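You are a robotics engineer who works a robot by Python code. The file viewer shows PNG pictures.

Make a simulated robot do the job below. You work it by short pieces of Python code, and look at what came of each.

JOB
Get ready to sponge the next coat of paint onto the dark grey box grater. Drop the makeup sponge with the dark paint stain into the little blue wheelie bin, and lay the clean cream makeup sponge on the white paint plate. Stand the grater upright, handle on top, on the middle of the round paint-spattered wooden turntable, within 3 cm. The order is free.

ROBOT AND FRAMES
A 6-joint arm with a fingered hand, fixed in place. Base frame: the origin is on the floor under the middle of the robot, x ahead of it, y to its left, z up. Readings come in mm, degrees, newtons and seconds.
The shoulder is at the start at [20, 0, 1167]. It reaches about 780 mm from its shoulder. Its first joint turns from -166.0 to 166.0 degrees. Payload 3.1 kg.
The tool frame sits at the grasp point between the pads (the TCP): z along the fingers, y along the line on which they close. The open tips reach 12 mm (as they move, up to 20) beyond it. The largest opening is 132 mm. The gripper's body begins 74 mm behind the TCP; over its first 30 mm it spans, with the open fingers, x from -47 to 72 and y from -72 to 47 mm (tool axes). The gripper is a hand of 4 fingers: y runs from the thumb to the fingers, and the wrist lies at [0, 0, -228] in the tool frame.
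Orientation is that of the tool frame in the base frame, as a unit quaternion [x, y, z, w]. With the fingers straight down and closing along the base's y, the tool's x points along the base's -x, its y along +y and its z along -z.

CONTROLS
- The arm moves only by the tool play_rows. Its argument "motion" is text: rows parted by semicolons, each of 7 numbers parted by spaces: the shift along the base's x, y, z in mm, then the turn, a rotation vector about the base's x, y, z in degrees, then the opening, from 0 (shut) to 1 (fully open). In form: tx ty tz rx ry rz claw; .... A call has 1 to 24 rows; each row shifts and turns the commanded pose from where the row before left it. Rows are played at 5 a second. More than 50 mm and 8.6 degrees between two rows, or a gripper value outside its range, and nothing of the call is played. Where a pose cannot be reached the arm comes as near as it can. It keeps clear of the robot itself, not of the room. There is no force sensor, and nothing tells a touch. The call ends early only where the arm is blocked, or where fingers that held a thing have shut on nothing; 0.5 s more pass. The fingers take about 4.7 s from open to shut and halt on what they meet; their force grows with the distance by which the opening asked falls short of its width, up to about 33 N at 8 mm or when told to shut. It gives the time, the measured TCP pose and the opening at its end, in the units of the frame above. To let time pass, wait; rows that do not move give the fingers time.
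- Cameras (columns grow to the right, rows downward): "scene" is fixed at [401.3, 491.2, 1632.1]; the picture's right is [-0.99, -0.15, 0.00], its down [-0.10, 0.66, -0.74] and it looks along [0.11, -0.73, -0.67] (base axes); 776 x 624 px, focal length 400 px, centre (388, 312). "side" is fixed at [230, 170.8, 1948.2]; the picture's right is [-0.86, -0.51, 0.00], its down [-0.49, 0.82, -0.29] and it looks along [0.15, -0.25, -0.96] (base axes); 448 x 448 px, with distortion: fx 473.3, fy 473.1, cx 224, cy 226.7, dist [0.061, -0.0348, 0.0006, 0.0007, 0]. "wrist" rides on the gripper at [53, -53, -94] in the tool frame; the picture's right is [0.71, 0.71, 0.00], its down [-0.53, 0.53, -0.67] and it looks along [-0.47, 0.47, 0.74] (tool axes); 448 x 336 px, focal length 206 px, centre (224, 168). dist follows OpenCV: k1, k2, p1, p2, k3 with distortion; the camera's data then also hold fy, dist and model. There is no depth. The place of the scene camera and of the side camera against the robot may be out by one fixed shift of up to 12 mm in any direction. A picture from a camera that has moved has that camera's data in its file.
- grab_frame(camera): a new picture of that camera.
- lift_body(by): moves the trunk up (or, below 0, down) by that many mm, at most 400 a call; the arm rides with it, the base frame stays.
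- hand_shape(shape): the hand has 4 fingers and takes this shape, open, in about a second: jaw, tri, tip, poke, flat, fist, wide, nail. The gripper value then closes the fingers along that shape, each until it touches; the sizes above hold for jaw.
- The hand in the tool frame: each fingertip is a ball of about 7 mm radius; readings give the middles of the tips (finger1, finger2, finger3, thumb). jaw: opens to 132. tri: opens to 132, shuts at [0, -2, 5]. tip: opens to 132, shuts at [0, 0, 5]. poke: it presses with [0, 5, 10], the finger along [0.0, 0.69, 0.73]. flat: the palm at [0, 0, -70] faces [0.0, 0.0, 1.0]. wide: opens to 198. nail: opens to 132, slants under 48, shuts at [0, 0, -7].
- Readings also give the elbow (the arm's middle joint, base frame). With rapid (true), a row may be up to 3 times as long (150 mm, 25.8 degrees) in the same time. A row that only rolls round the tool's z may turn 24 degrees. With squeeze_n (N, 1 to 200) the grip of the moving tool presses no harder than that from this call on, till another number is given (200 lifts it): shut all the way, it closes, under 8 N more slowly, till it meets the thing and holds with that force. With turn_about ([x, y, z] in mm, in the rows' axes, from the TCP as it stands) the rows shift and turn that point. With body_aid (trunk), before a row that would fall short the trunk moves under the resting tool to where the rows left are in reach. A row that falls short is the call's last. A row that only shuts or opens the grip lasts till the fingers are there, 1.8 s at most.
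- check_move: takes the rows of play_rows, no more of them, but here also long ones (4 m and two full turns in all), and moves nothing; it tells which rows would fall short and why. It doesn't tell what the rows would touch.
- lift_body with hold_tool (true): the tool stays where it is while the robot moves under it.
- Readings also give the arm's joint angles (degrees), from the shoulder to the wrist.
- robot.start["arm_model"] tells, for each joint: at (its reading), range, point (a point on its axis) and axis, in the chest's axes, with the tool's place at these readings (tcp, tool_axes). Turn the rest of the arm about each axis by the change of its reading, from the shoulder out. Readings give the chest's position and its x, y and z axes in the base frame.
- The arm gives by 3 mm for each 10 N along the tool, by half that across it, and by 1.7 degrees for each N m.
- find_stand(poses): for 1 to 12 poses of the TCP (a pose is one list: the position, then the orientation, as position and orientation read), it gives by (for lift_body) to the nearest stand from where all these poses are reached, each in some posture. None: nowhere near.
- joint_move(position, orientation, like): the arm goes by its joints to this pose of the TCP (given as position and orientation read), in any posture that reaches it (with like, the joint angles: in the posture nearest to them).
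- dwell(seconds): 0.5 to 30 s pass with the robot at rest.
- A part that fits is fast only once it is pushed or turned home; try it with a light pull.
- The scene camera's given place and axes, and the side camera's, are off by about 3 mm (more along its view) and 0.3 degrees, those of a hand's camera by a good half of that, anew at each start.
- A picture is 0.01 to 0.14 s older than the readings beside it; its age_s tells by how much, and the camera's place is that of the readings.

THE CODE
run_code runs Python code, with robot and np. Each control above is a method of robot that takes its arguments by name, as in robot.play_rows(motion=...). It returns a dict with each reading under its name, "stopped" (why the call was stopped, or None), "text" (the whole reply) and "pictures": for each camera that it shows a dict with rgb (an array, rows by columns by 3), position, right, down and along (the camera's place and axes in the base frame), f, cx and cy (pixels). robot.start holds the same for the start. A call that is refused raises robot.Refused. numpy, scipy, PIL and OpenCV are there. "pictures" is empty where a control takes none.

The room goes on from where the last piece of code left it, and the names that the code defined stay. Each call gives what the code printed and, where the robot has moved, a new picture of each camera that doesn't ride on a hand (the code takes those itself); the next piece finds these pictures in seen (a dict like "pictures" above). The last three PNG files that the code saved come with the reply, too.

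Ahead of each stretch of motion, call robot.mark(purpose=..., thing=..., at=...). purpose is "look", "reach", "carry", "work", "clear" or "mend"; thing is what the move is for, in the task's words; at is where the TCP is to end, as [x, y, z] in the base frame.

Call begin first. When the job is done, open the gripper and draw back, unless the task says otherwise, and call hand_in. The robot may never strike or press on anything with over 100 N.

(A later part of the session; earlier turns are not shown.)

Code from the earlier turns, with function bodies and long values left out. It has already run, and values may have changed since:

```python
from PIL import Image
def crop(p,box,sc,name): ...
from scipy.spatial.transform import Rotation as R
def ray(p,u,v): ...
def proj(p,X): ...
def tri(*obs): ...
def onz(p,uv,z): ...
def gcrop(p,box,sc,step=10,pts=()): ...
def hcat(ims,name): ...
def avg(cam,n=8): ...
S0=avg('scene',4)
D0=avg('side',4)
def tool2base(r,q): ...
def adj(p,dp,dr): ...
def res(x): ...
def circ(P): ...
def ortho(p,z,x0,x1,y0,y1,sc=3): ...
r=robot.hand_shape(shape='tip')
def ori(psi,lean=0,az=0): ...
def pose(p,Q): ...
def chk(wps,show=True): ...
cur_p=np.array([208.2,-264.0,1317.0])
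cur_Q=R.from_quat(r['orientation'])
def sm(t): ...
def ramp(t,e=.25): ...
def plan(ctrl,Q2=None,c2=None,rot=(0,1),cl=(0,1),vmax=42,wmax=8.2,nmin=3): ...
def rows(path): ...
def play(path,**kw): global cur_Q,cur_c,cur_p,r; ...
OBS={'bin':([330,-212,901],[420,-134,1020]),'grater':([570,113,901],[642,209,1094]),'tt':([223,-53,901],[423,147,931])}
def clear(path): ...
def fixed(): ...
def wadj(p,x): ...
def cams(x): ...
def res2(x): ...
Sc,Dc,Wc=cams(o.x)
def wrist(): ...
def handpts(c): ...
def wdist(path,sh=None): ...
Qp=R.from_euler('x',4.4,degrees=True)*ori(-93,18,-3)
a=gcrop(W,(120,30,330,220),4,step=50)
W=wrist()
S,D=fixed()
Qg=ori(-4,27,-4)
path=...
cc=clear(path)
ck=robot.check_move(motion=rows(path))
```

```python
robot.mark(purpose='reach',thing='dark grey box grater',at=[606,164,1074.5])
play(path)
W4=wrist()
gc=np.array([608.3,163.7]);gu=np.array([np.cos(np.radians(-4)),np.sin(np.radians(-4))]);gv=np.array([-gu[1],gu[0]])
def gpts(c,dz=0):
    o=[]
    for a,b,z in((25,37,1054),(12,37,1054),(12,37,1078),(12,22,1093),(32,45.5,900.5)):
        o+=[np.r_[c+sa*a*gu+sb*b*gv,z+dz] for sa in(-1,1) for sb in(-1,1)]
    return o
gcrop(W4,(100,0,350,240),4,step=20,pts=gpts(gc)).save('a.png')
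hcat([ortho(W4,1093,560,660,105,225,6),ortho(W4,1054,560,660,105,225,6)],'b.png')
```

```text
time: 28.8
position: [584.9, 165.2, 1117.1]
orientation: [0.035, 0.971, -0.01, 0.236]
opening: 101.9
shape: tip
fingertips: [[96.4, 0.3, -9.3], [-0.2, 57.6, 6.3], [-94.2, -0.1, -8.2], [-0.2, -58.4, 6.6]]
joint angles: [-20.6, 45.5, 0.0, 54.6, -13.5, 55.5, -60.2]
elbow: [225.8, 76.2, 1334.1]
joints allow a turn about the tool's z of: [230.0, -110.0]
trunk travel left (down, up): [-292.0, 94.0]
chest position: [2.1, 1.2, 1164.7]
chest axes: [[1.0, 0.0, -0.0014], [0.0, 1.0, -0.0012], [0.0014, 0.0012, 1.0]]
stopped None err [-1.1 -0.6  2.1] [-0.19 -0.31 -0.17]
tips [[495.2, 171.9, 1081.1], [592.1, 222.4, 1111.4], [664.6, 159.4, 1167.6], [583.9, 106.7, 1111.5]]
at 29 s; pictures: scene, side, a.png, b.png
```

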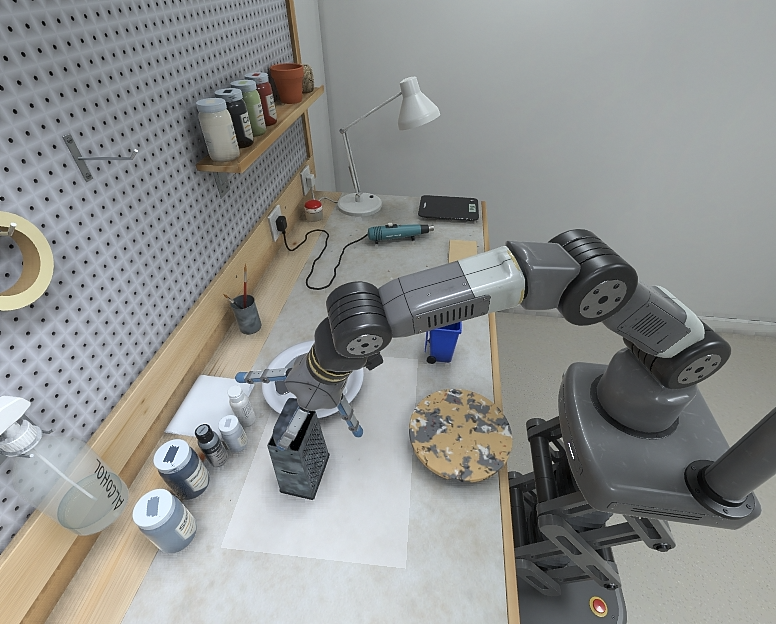

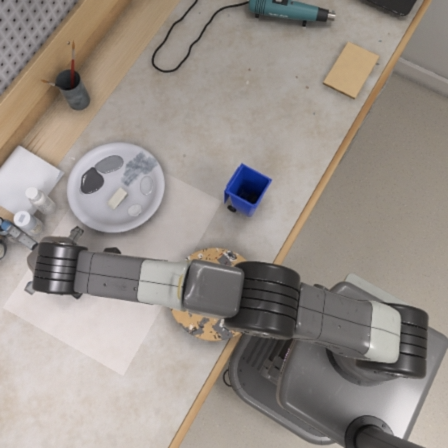

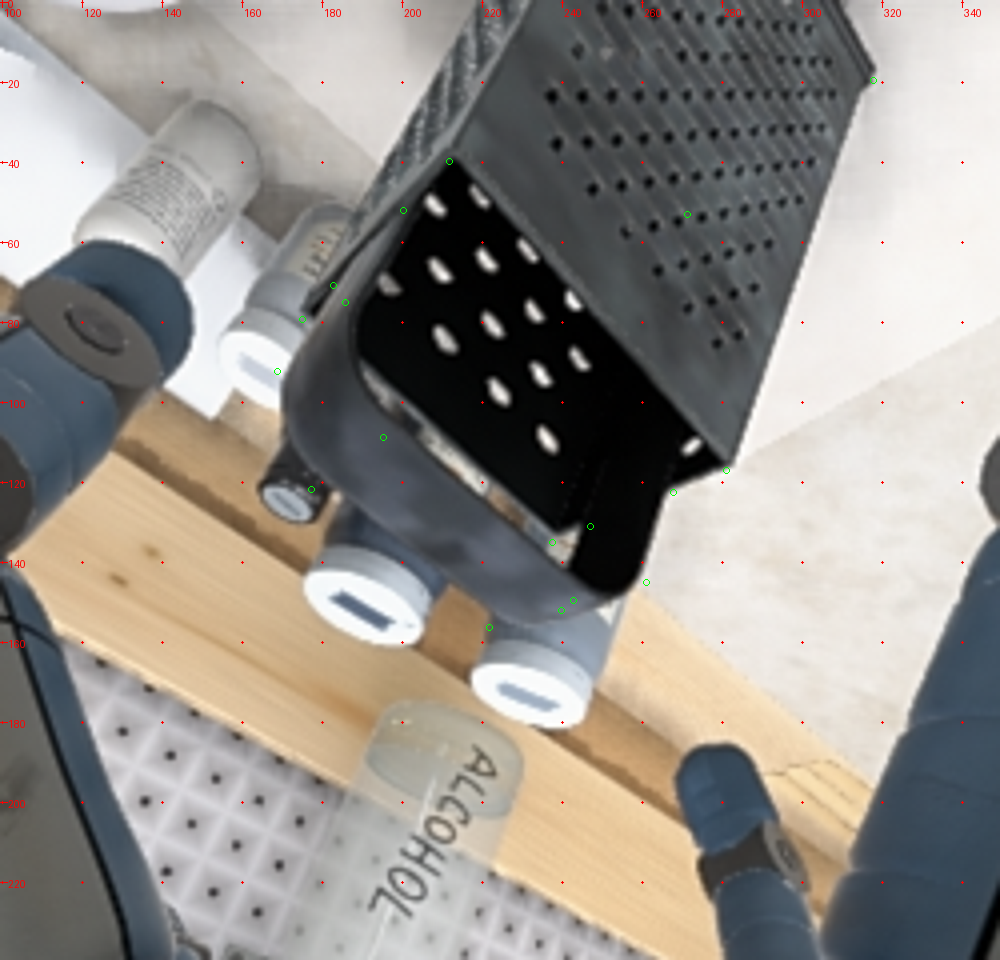

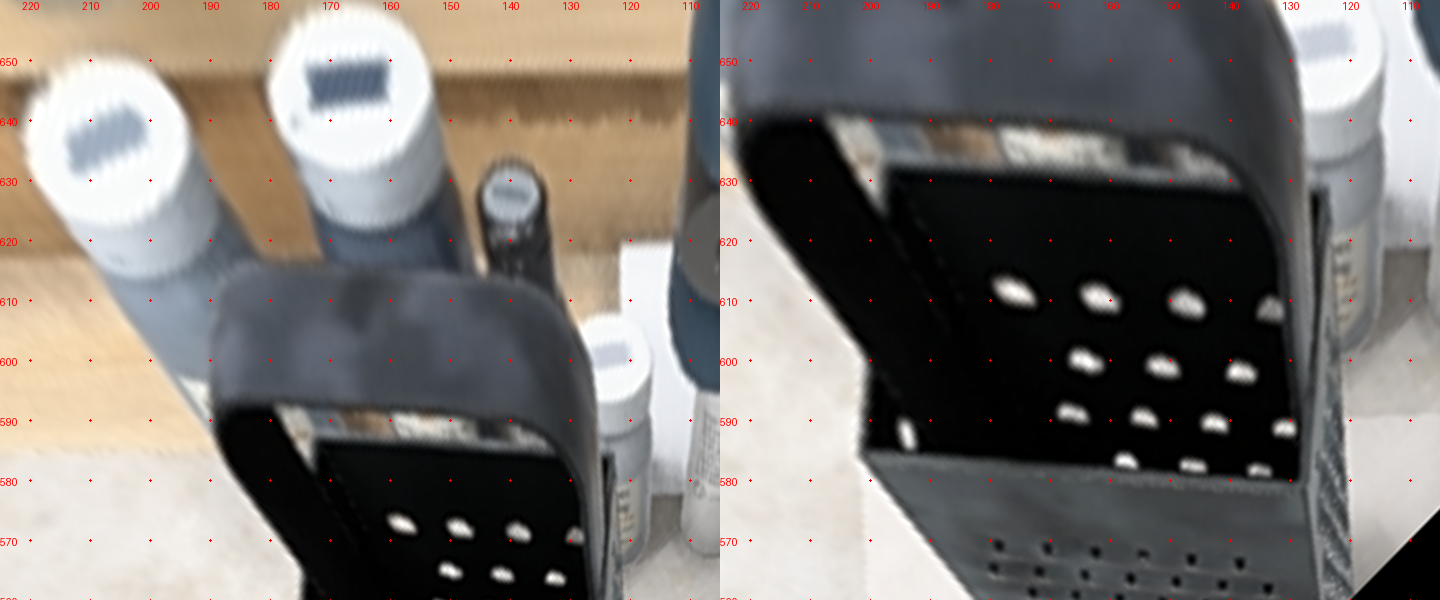

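```python
gc=np.array([607,163.])
path=plan([[605.2,163.5,1071]],c2=.70,vmax=18)
clear(path);play(path)
W5=wrist();gcrop(W5,(100,20,350,260),4,step=20,pts=gpts(gc,-1.5)+[tool2base(r,t) for t in r['fingertips']]+[tool2base(r,[0,sg*37,5.5]) for sg in(-1,1)]).save('a.png')
hcat([ortho(W5,1090,560,660,105,225,6),ortho(W5,1053,560,660,105,225,6)],'b.png')
```

```text
4 rows {'bin': (265, 3), 'grater': (2, 3), 'tt': (137, 3), 'handle': (5, 3)}
time: 30.1
position: [606.3, 164.7, 1070.9]
orientation: [0.035, 0.971, -0.01, 0.236]
opening: 90.2
shape: tip
fingertips: [[96.4, 0.3, -9.3], [-0.3, 50.2, 5.9], [-94.6, 0.5, -8.2], [-0.3, -51.2, 5.7]]
joint angles: [-19.6, 52.8, 0.0, 50.7, -13.6, 52.1, -60.3]
elbow: [244.6, 77.0, 1303.3]
joints allow a turn about the tool's z of: [230.0, -110.0]
trunk travel left (down, up): [-292.0, 94.0]
chest position: [2.3, 1.2, 1164.7]
chest axes: [[1.0, 0.0, -0.0015], [0.0, 1.0, -0.0012], [0.0015, 0.0012, 1.0]]
stopped None err [ 1.1  1.2 -0.1] [-0.19 -0.31 -0.17]
tips [[516.6, 171.4, 1034.9], [612.9, 214.5, 1065.7], [686.4, 159.5, 1121.6], [605.5, 113.4, 1066.1]]
at 30 s; pictures: scene, side, a.png, b.png
```

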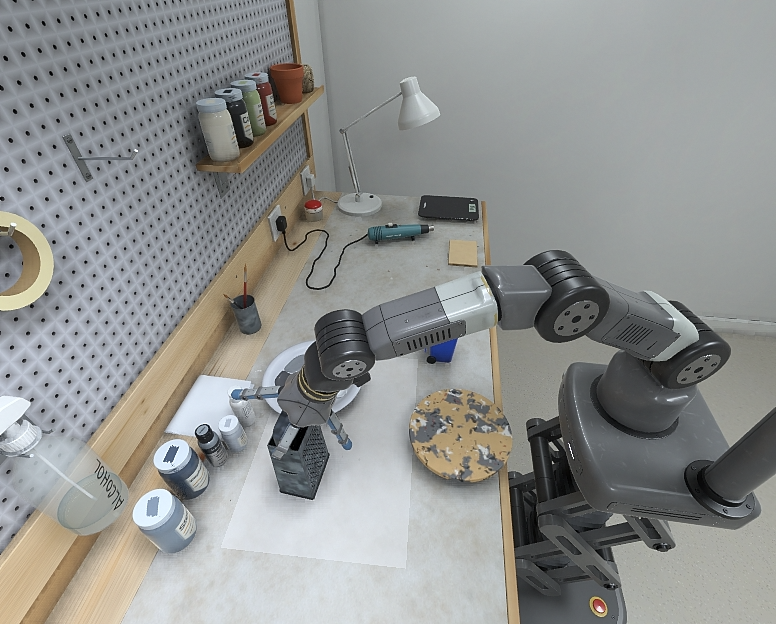

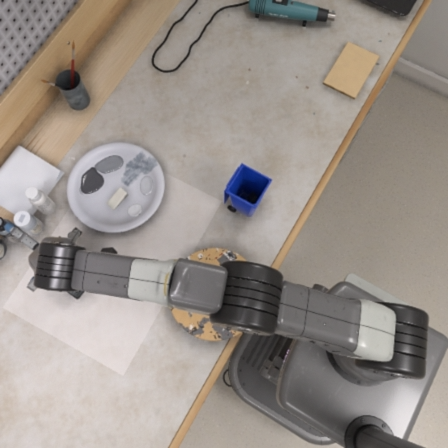

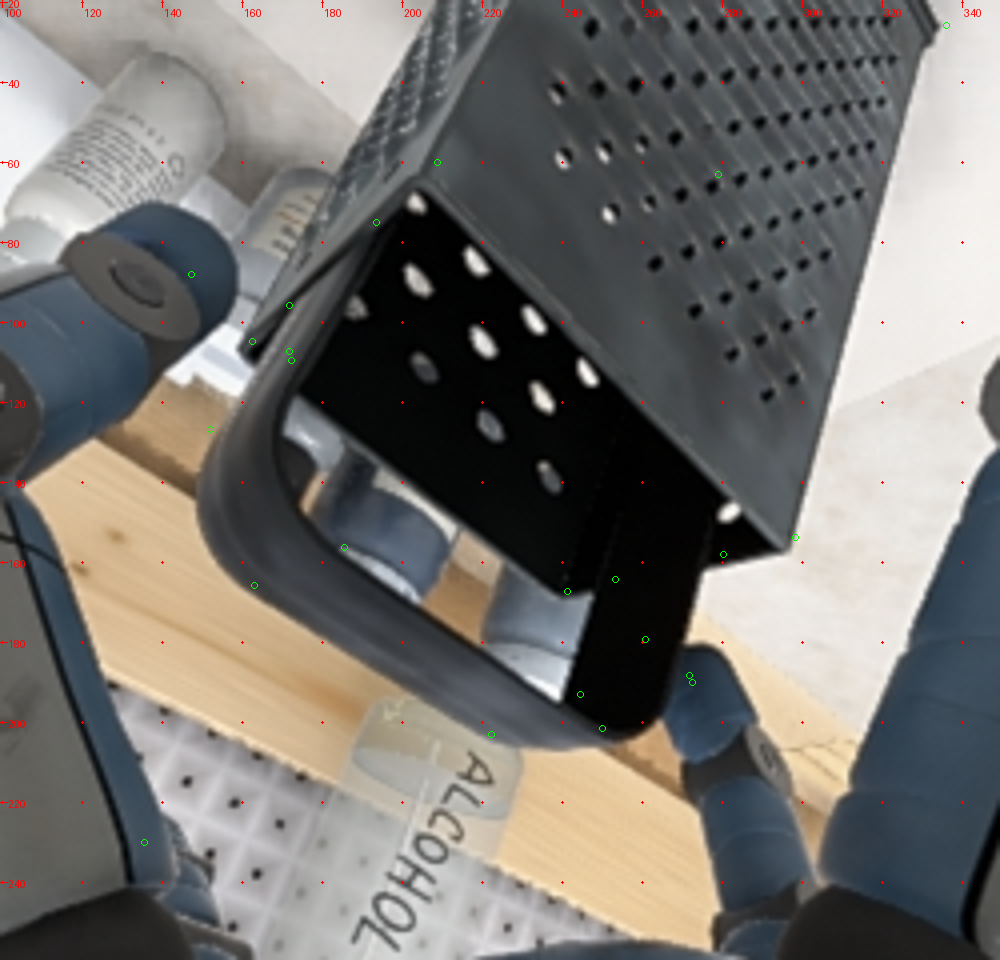

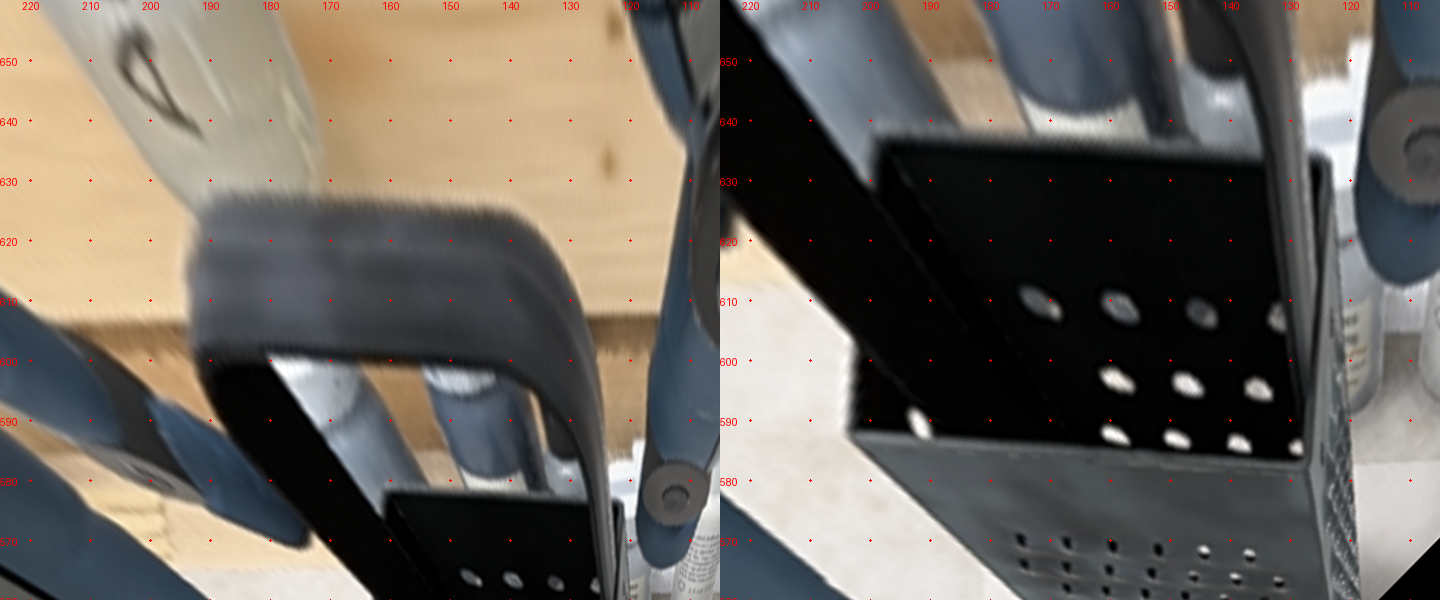

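```python
play([(cur_p,cur_Q,0.0)],squeeze_n=16)
rg=r
W6=wrist();gcrop(W6,(100,20,350,260),4,step=20,pts=gpts(gc,-1.5)+[tool2base(r,t) for t in r['fingertips']]).save('a.png')
S,D=fixed();gcrop(S,(230,360,370,510),6).save('b.png')
```

```text
time: 32.0
position: [606.2, 164.6, 1070.7]
orientation: [0.034, 0.971, -0.011, 0.235]
opening: 67.6
shape: tip
fingertips: [[84.3, 0.1, -0.6], [-0.1, 39.1, 4.9], [-82.8, 0.7, 1.7], [-0.2, -42.2, 4.3]]
joint angles: [-19.6, 52.8, 0.0, 50.8, -13.7, 52.1, -60.2]
elbow: [244.6, 77.0, 1303.3]
joints allow a turn about the tool's z of: [230.0, -110.0]
trunk travel left (down, up): [-292.0, 94.0]
chest position: [2.3, 1.2, 1164.7]
chest axes: [[1.0, 0.0, -0.0016], [0.0, 1.0, -0.0012], [0.0016, 0.0012, 1.0]]
stopped None err [ 1.   1.1 -0.3] [-0.32 -0.2  -0.08]
tips [[531.1, 169.9, 1032.7], [611.3, 203.4, 1066.2], [680.5, 160.2, 1107.1], [605.3, 122.3, 1067.2]]
at 32 s; pictures: scene, side, a.png, b.png
```

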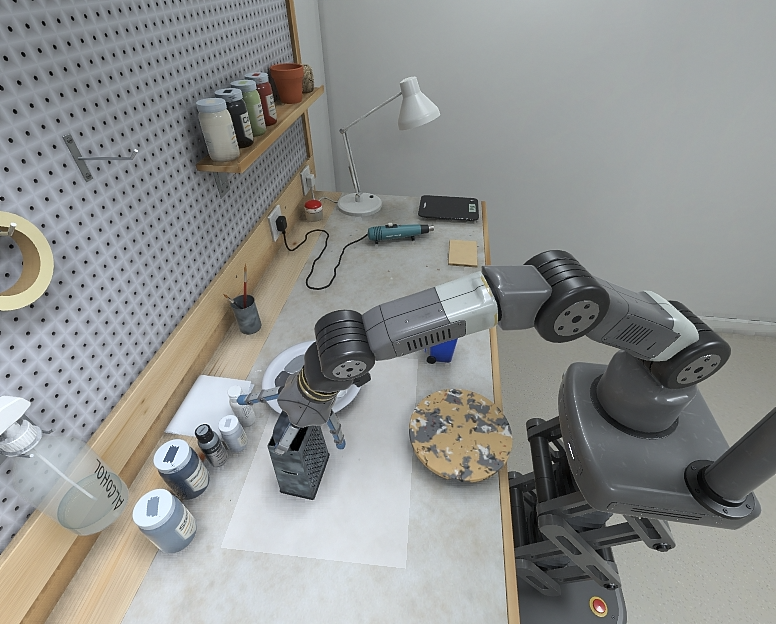

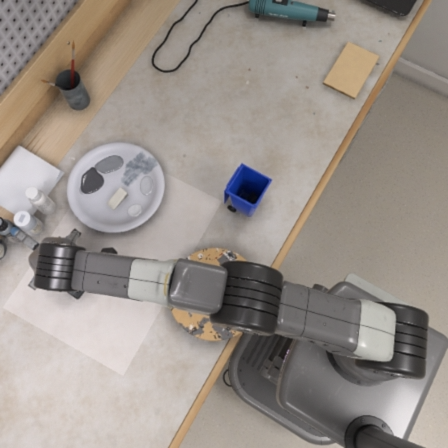

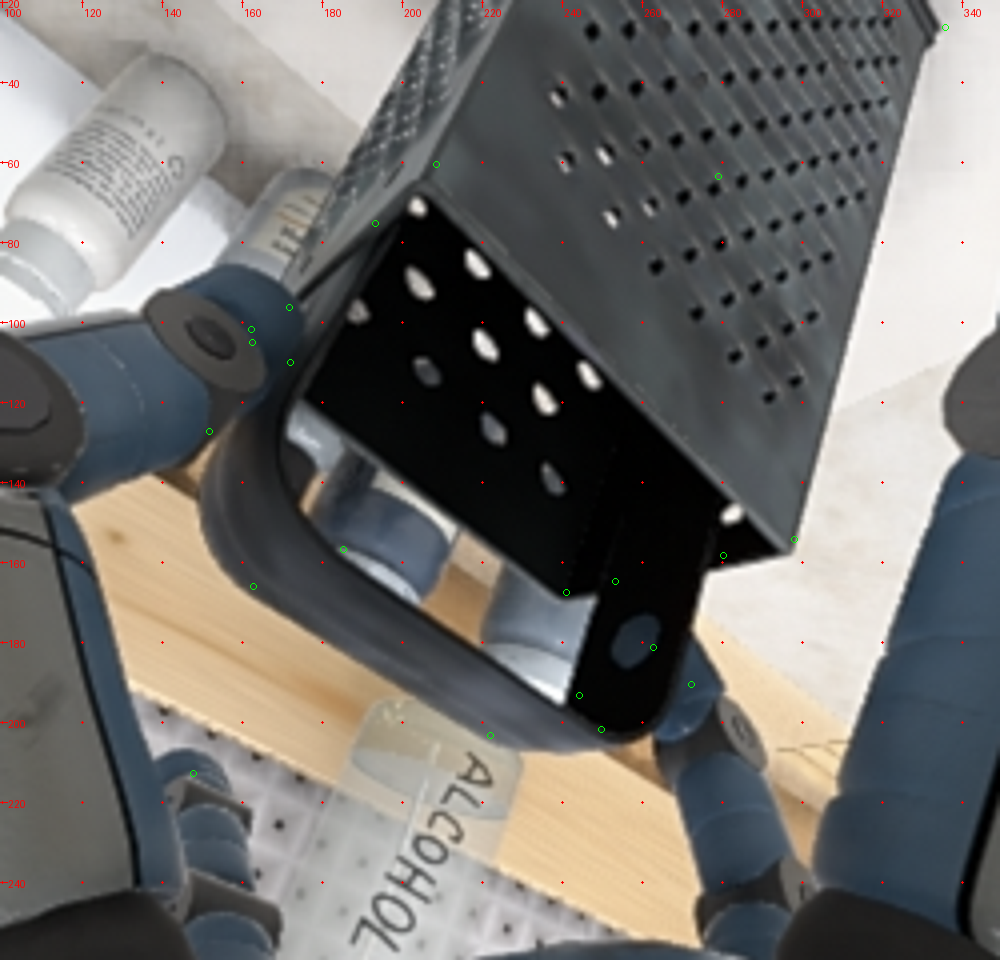

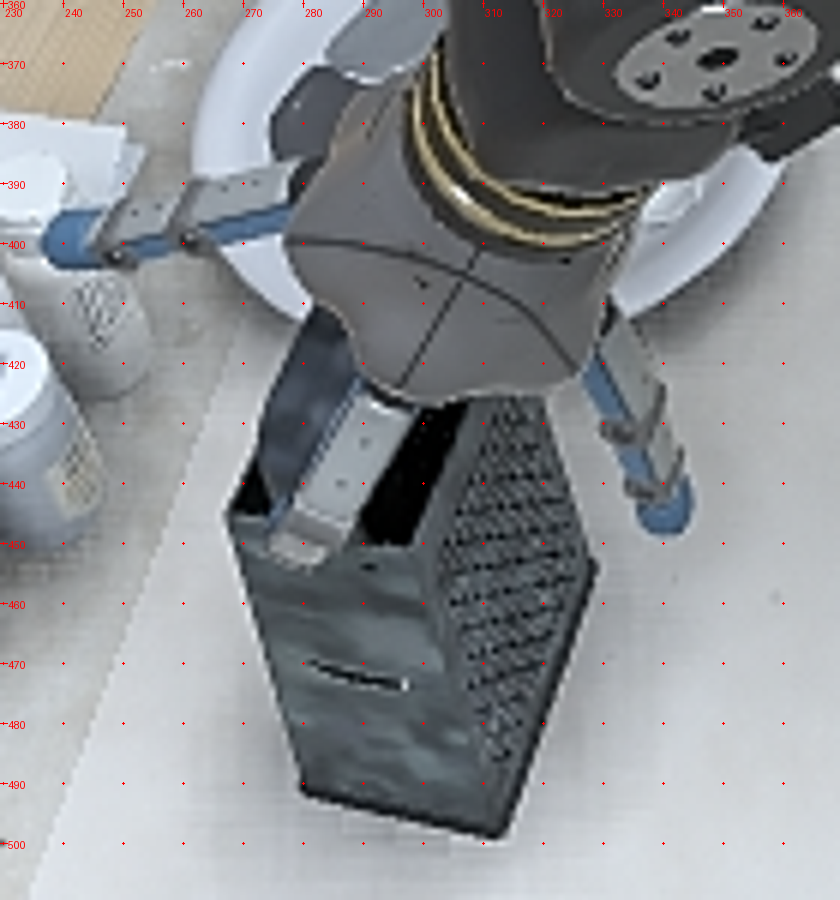

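```python
robot.mark(purpose='carry',thing='dark grey box grater',at=[323,51.5,1099.5])
path=plan([[605,163.5,1110],[596,160,1128]],vmax=16)
print(wdist(path));play(path)
W7=wrist();hcat([gcrop(W6,(100,0,350,260),3,step=20),gcrop(W7,(100,0,350,260),3,step=20)],'a.png')
```

```text
[522, 525, 527, 527, 526]
time: 33.5
position: [596.8, 159.5, 1128.5]
orientation: [0.034, 0.971, -0.01, 0.235]
opening: 67.6
shape: tip
fingertips: [[76.0, 0.6, 3.9], [-0.1, 39.1, 4.9], [-81.2, 0.6, 1.4], [-0.2, -42.2, 4.3]]
joint angles: [-19.5, 48.1, 0.0, 47.4, -12.3, 59.9, -62.5]
elbow: [235.1, 75.0, 1323.2]
joints allow a turn about the tool's z of: [230.0, -110.0]
trunk travel left (down, up): [-292.0, 94.0]
chest position: [2.2, 1.1, 1164.7]
chest axes: [[1.0, 0.0, -0.0014], [0.0, 1.0, -0.0012], [0.0014, 0.0012, 1.0]]
stopped None err [ 0.8 -0.5  0.5] [-0.21 -0.2  -0.06]
tips [[531.2, 164.6, 1090.3], [601.9, 198.3, 1124.1], [669.5, 155.1, 1164.4], [596.0, 117.2, 1124.9]]
at 33 s; pictures: scene, side, a.png
```

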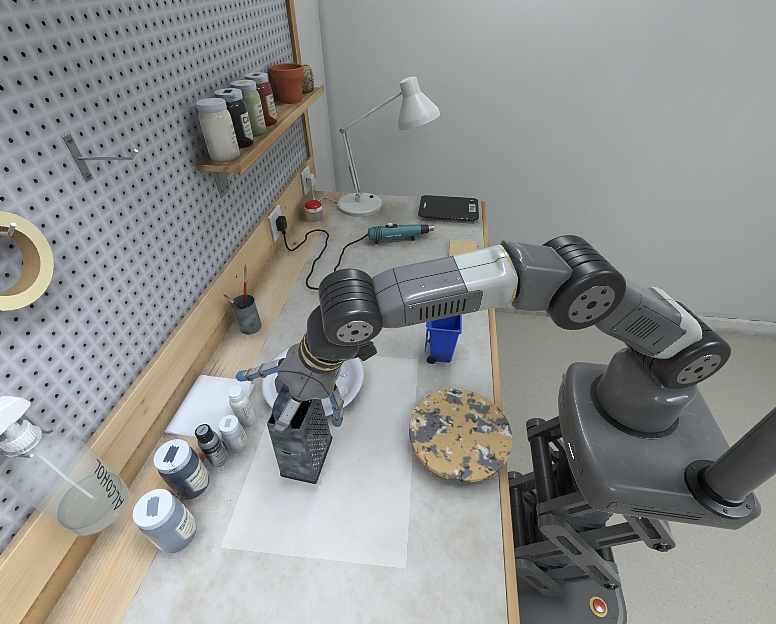

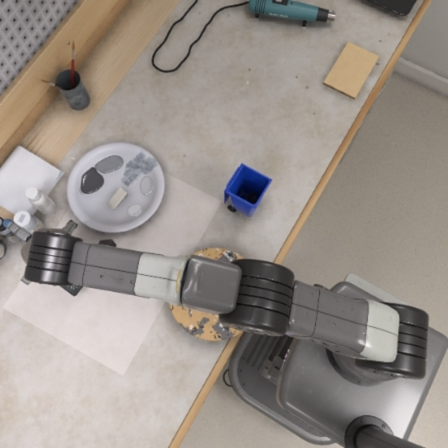

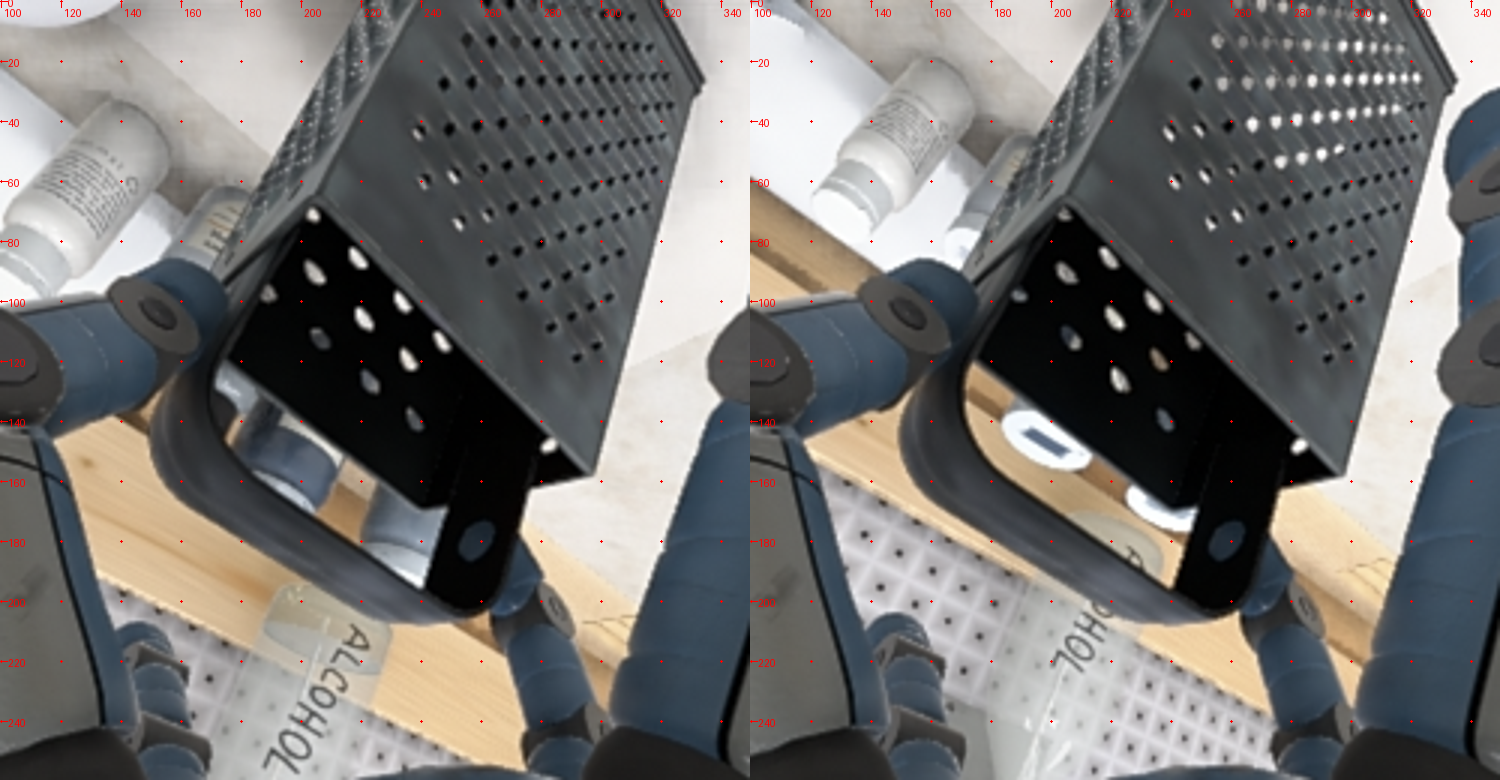

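```python
path=plan([[480,114,1138],[345,60,1140],[323,51.5,1138],[323,51.5,1110]],vmax=30)
print(wdist(path));ck=robot.check_move(motion=rows(path));print(ck['text'])
if 'every row' in ck['text']:
    play(path)
    W8=wrist();hcat([gcrop(W6,(100,0,350,260),3,step=20),gcrop(W8,(0,0,448,260),3,step=20)],'a.png')
    S,D=fixed();d=np.array(r['position'])-rg['position']
    gcrop(S,(395,320,535,495),5,pts=gpts(np.array([608.5,163.3])+d[:2],d[2])+[[325,50,929]]).save('b.png')
```

```text
[522, 511, 491, 465, 438, 412, 386, 360, 335, 310, 286, 266, 256, 254]
every row is in reach
fingertips at the last pose, as now bent (base frame): [[257.0, 56.0, 1073.0], [328.0, 90.0, 1106.0], [396.0, 46.0, 1146.0], [322.0, 9.0, 1106.0]]
time: 36.5
position: [322.3, 50.5, 1111.8]
orientation: [0.034, 0.971, -0.01, 0.235]
opening: 67.6
shape: tip
fingertips: [[76.0, 0.6, 3.9], [-0.1, 39.1, 4.9], [-81.2, 0.6, 1.4], [-0.2, -42.2, 4.3]]
joint angles: [-16.5, -14.2, 0.0, 139.0, -18.5, 30.9, -55.6]
elbow: [-12.8, -10.0, 1440.1]
joints allow a turn about the tool's z of: [230.0, -110.0]
trunk travel left (down, up): [-292.0, 94.0]
chest position: [1.7, 0.0, 1166.2]
chest axes: [[1.0, 0.0, -0.0006], [0.0, 1.0, -0.0008], [0.0006, 0.0008, 1.0]]
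stopped None err [-0.7 -1.   1.8] [-0.21 -0.2  -0.06]
tips [[256.7, 55.6, 1073.6], [327.4, 89.3, 1107.4], [395.0, 46.1, 1147.7], [321.5, 8.2, 1108.2]]
at 37 s; pictures: scene, side, b.png
```

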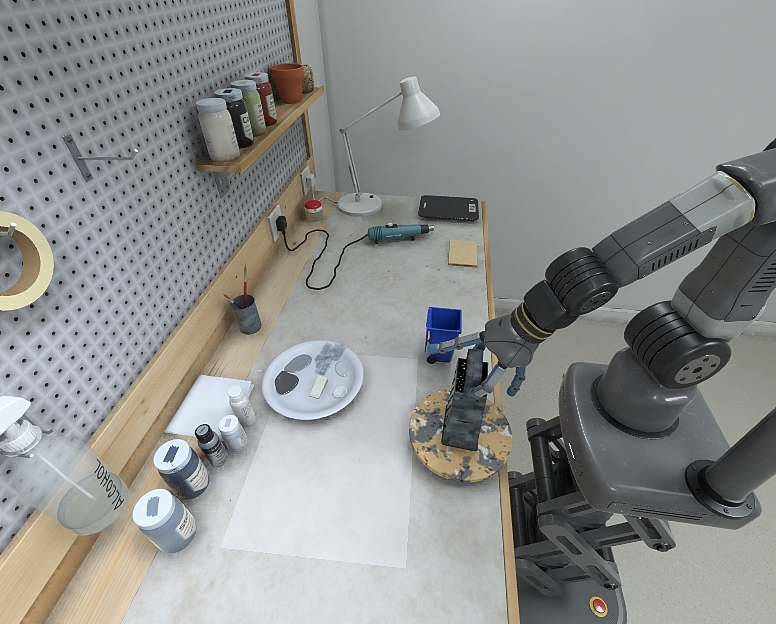

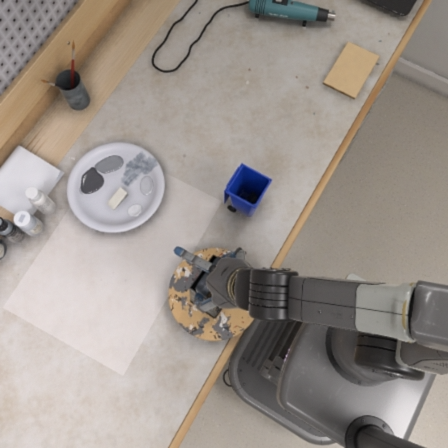

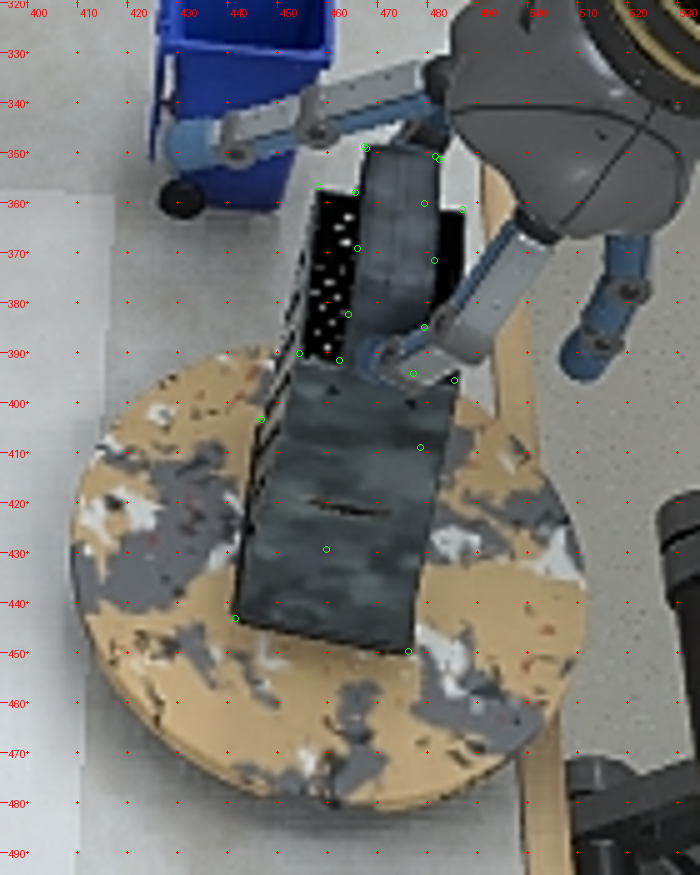

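```python
path=plan([[323,51.5,1097.3]],vmax=5)
play(path)
W9=wrist();hcat([gcrop(W8,(100,0,400,260),3,step=20),gcrop(W9,(100,0,400,260),3,step=20)],'a.png')
S,D=fixed();d=np.array(r['position'])-rg['position']
gcrop(S,(395,320,535,495),5,pts=gpts(np.array([608.5,163.3])+d[:2],28.5)).save('b.png')
```

```text
time: 37.5
position: [322.4, 51.8, 1099.4]
orientation: [0.034, 0.971, -0.009, 0.237]
opening: 67.6
shape: tip
fingertips: [[76.0, 0.6, 3.9], [-0.1, 39.1, 4.9], [-81.2, 0.6, 1.4], [-0.2, -42.2, 4.3]]
joint angles: [-16.6, -12.8, 0.0, 140.5, -20.3, 28.0, -53.5]
elbow: [-6.6, -8.1, 1440.0]
joints allow a turn about the tool's z of: [220.0, -120.0]
trunk travel left (down, up): [-292.0, 94.0]
chest position: [1.5, 0.0, 1166.3]
chest axes: [[1.0, 0.0, -0.0004], [0.0, 1.0, -0.0008], [0.0004, 0.0008, 1.0]]
stopped None err [-0.6  0.3  2.1] [-0.11 -0.43 -0.03]
tips [[256.9, 57.0, 1060.9], [327.5, 90.6, 1095.0], [395.0, 47.3, 1135.6], [321.6, 9.5, 1095.7]]
at 37 s; pictures: scene, side, a.png, b.png
```

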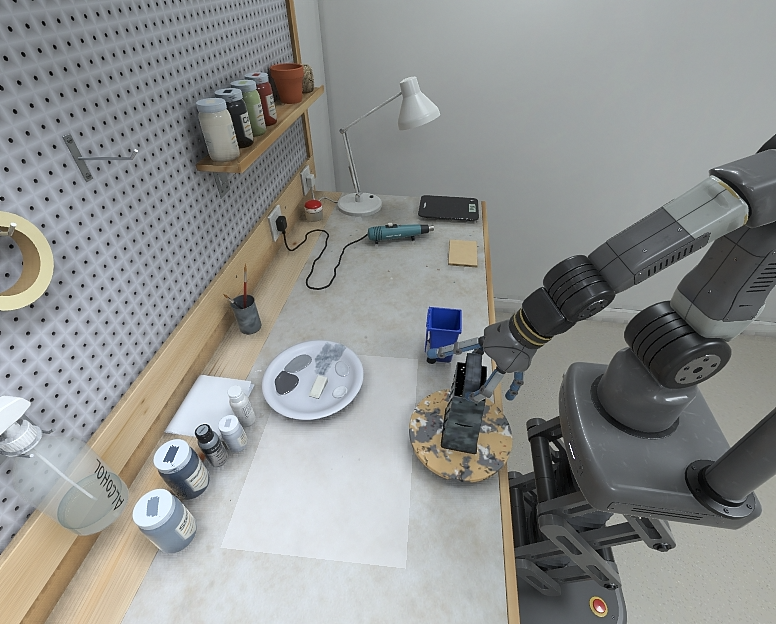

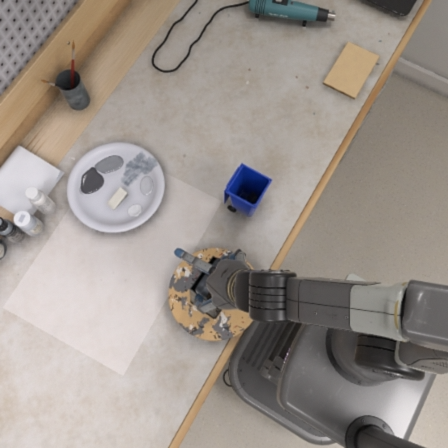

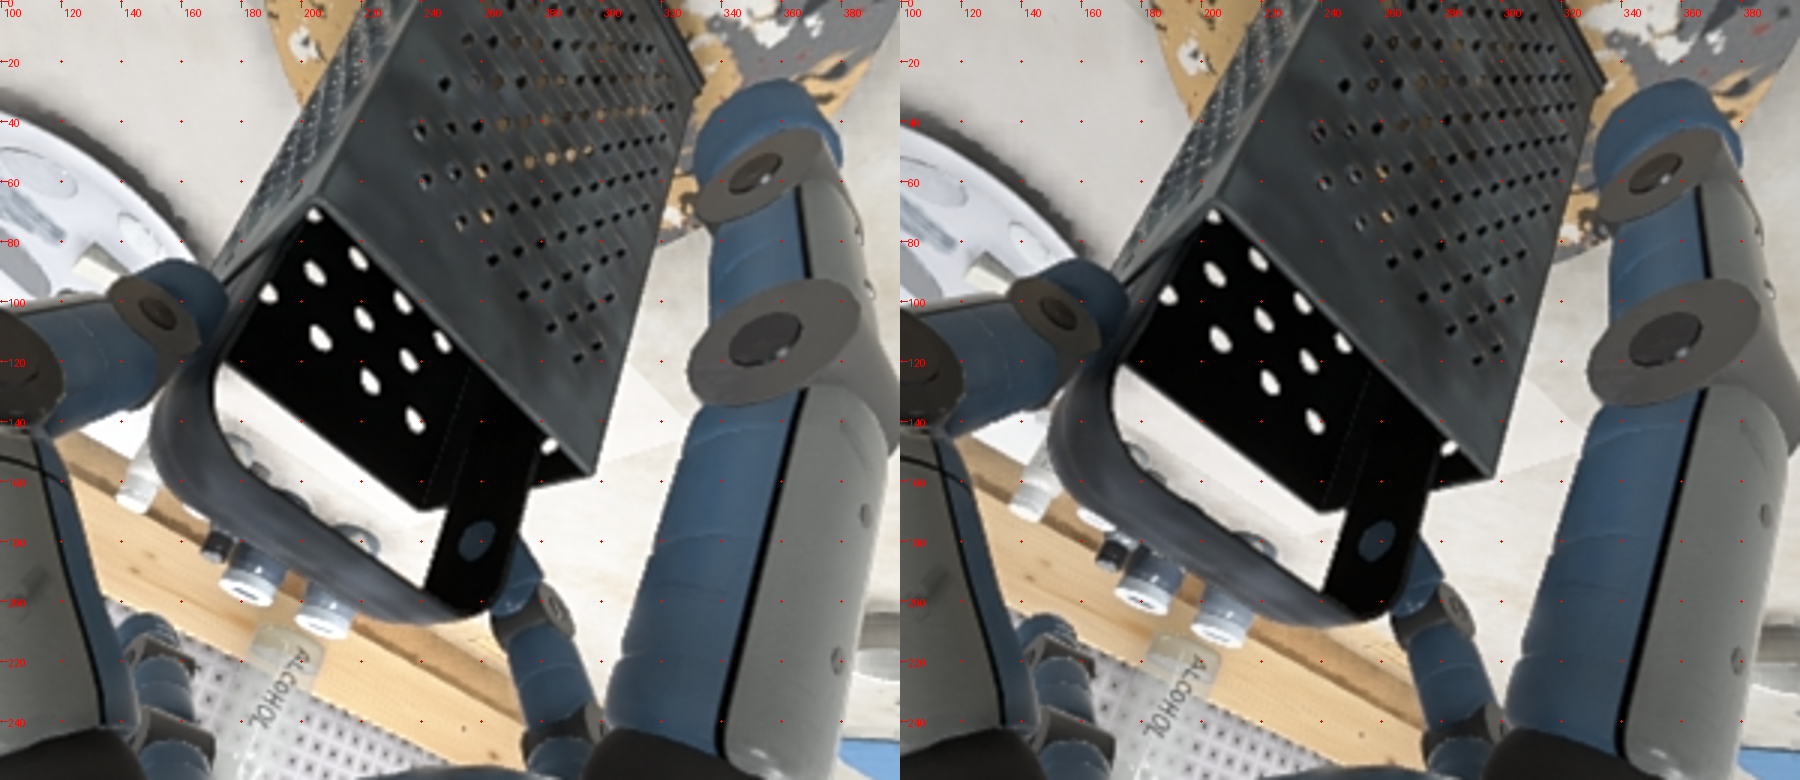

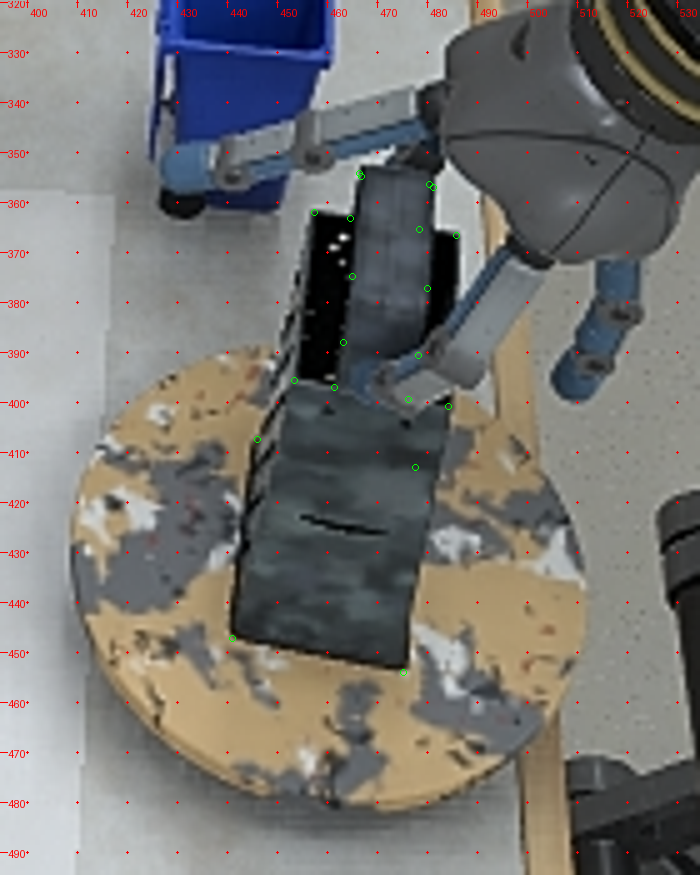

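```python
robot.mark(purpose='clear',thing='dark grey box grater',at=[290,40,1250])
play([(cur_p,cur_Q,0.76)])
W=wrist();gcrop(W,(60,0,400,260),3,step=20).save('a.png')
OBS['grater']=([291,2,929],[359,98,1083]);OBS['handle']=([310,13,1083],[340,88,1121])
path=plan([[305,52,1160],[290,40,1250]],c2=1.0,vmax=32)
clear(path);print(wdist(path),robot.check_move(motion=rows(path))['text'])
```

```text
time: 39.6
position: [322.2, 50.3, 1097.6]
orientation: [0.034, 0.972, -0.009, 0.234]
opening: 101.2
shape: tip
fingertips: [[95.3, 0.5, -8.8], [-0.8, 57.2, 4.9], [-95.6, 0.3, -8.3], [-0.3, -56.6, 5.2]]
joint angles: [-16.4, -12.4, 0.0, 140.7, -20.5, 27.5, -53.3]
elbow: [-4.1, -6.5, 1440.4]
joints allow a turn about the tool's z of: [220.0, -120.0]
trunk travel left (down, up): [-292.0, 94.0]
chest position: [1.5, -0.1, 1166.2]
chest axes: [[1.0, 0.0, -0.0004], [0.0, 1.0, -0.0008], [0.0004, 0.0008, 1.0]]
stopped None err [-0.8 -1.2  0.3] [-0.1  -0.07 -0.03]
tips [[233.6, 57.0, 1062.1], [329.2, 107.1, 1093.5], [403.4, 45.0, 1148.5], [320.9, -6.4, 1093.2]]
7 rows {'bin': (141, 0), 'grater': (11, 0), 'tt': (126, 0), 'handle': (12, 0)}
[249, 259, 273, 290, 310, 327, 334] every row is in reach
fingertips at the last pose, as now bent (base frame): [[201.0, 46.0, 1215.0], [296.0, 96.0, 1246.0], [371.0, 34.0, 1302.0], [288.0, -18.0, 1246.0]]
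at 40 s; pictures: scene, side, a.png
```

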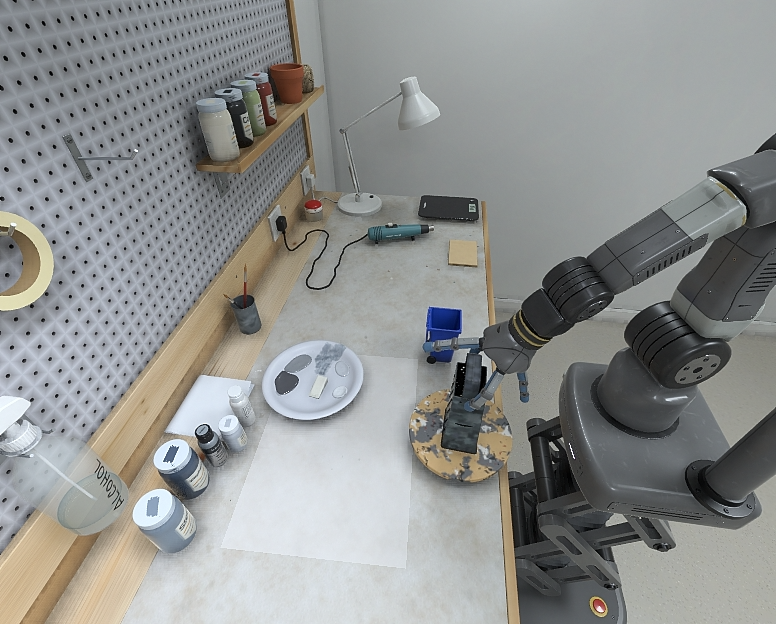

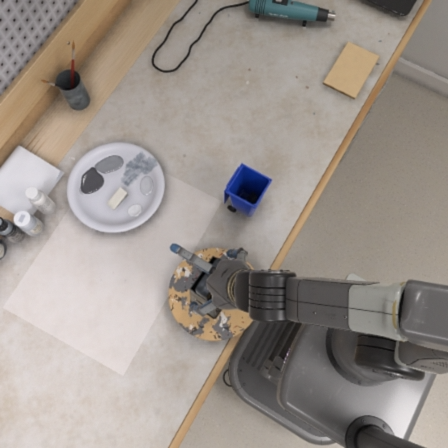

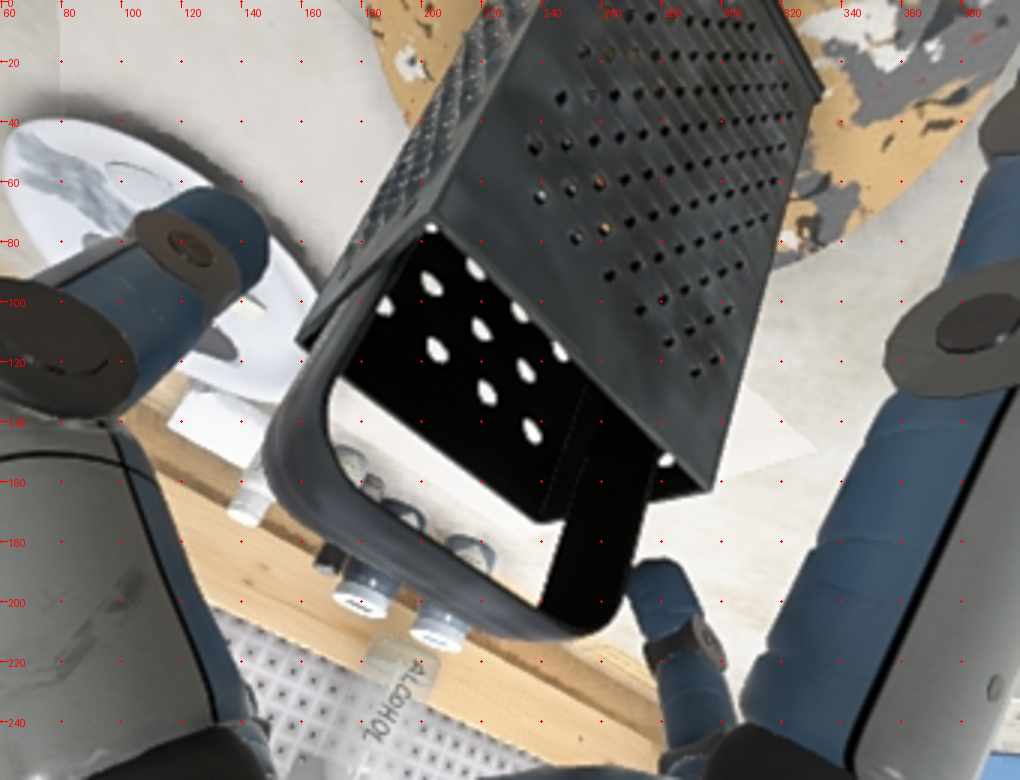

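```python
play(path)
S,D=fixed()
gcrop(S,(245,290,530,500),4,step=50,pts=gpts(np.array([325,50.]),28.5)).save('a.png')
Dg=dict(D);Dg['rgb']=(255*(D['rgb']/255.)**.55).astype(np.uint8)
hcat([gcrop(Dg,(215,155,280,220),10,step=50),gcrop(D,(60,135,170,240),6,step=50)],'b.png')
hcat([Image.fromarray(np.clip(np.abs(a['rgb'].astype(int)-b['rgb'])*3,0,255).astype(np.uint8)) for a,b in((S,S0),(D,D0))],'c.png')
a,b=onz(S,(440.3,446.8),929),onz(S,(476,453.7),929);u=(a-b)[:2]/np.linalg.norm((a-b)[:2])
print('grater middle',(a+b)[:2]/2-45.5*np.array([-u[1],u[0]]),'turntable middle (same camera) [324.5, 51.4]')
```

```text
time: 41.4
position: [288.1, 39.2, 1251.2]
orientation: [0.033, 0.972, -0.008, 0.234]
opening: 130.3
shape: tip
fingertips: [[95.3, 0.5, -8.8], [-0.6, 72.5, 5.0], [-95.6, 0.3, -8.3], [0.7, -73.3, 5.4]]
joint angles: [-15.7, -28.1, 0.0, 119.1, -10.0, 63.6, -67.8]
elbow: [-76.9, -28.2, 1425.2]
joints allow a turn about the tool's z of: [240.0, -100.0]
trunk travel left (down, up): [-292.0, 94.0]
chest position: [1.3, -0.1, 1166.2]
chest axes: [[1.0, 0.0, -0.0003], [0.0, 1.0, -0.0008], [0.0003, 0.0008, 1.0]]
stopped None err [-1.9 -0.8  1.2] [-0.01 -0.07  0.11]
tips [[199.5, 45.7, 1215.7], [295.8, 111.3, 1247.0], [369.3, 34.0, 1302.1], [285.0, -34.1, 1246.1]]
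grater middle [324.51950483  49.70782006] turntable middle (same camera) [324.5, 51.4]
at 41 s; pictures: scene, side, a.png, b.png, c.png
```

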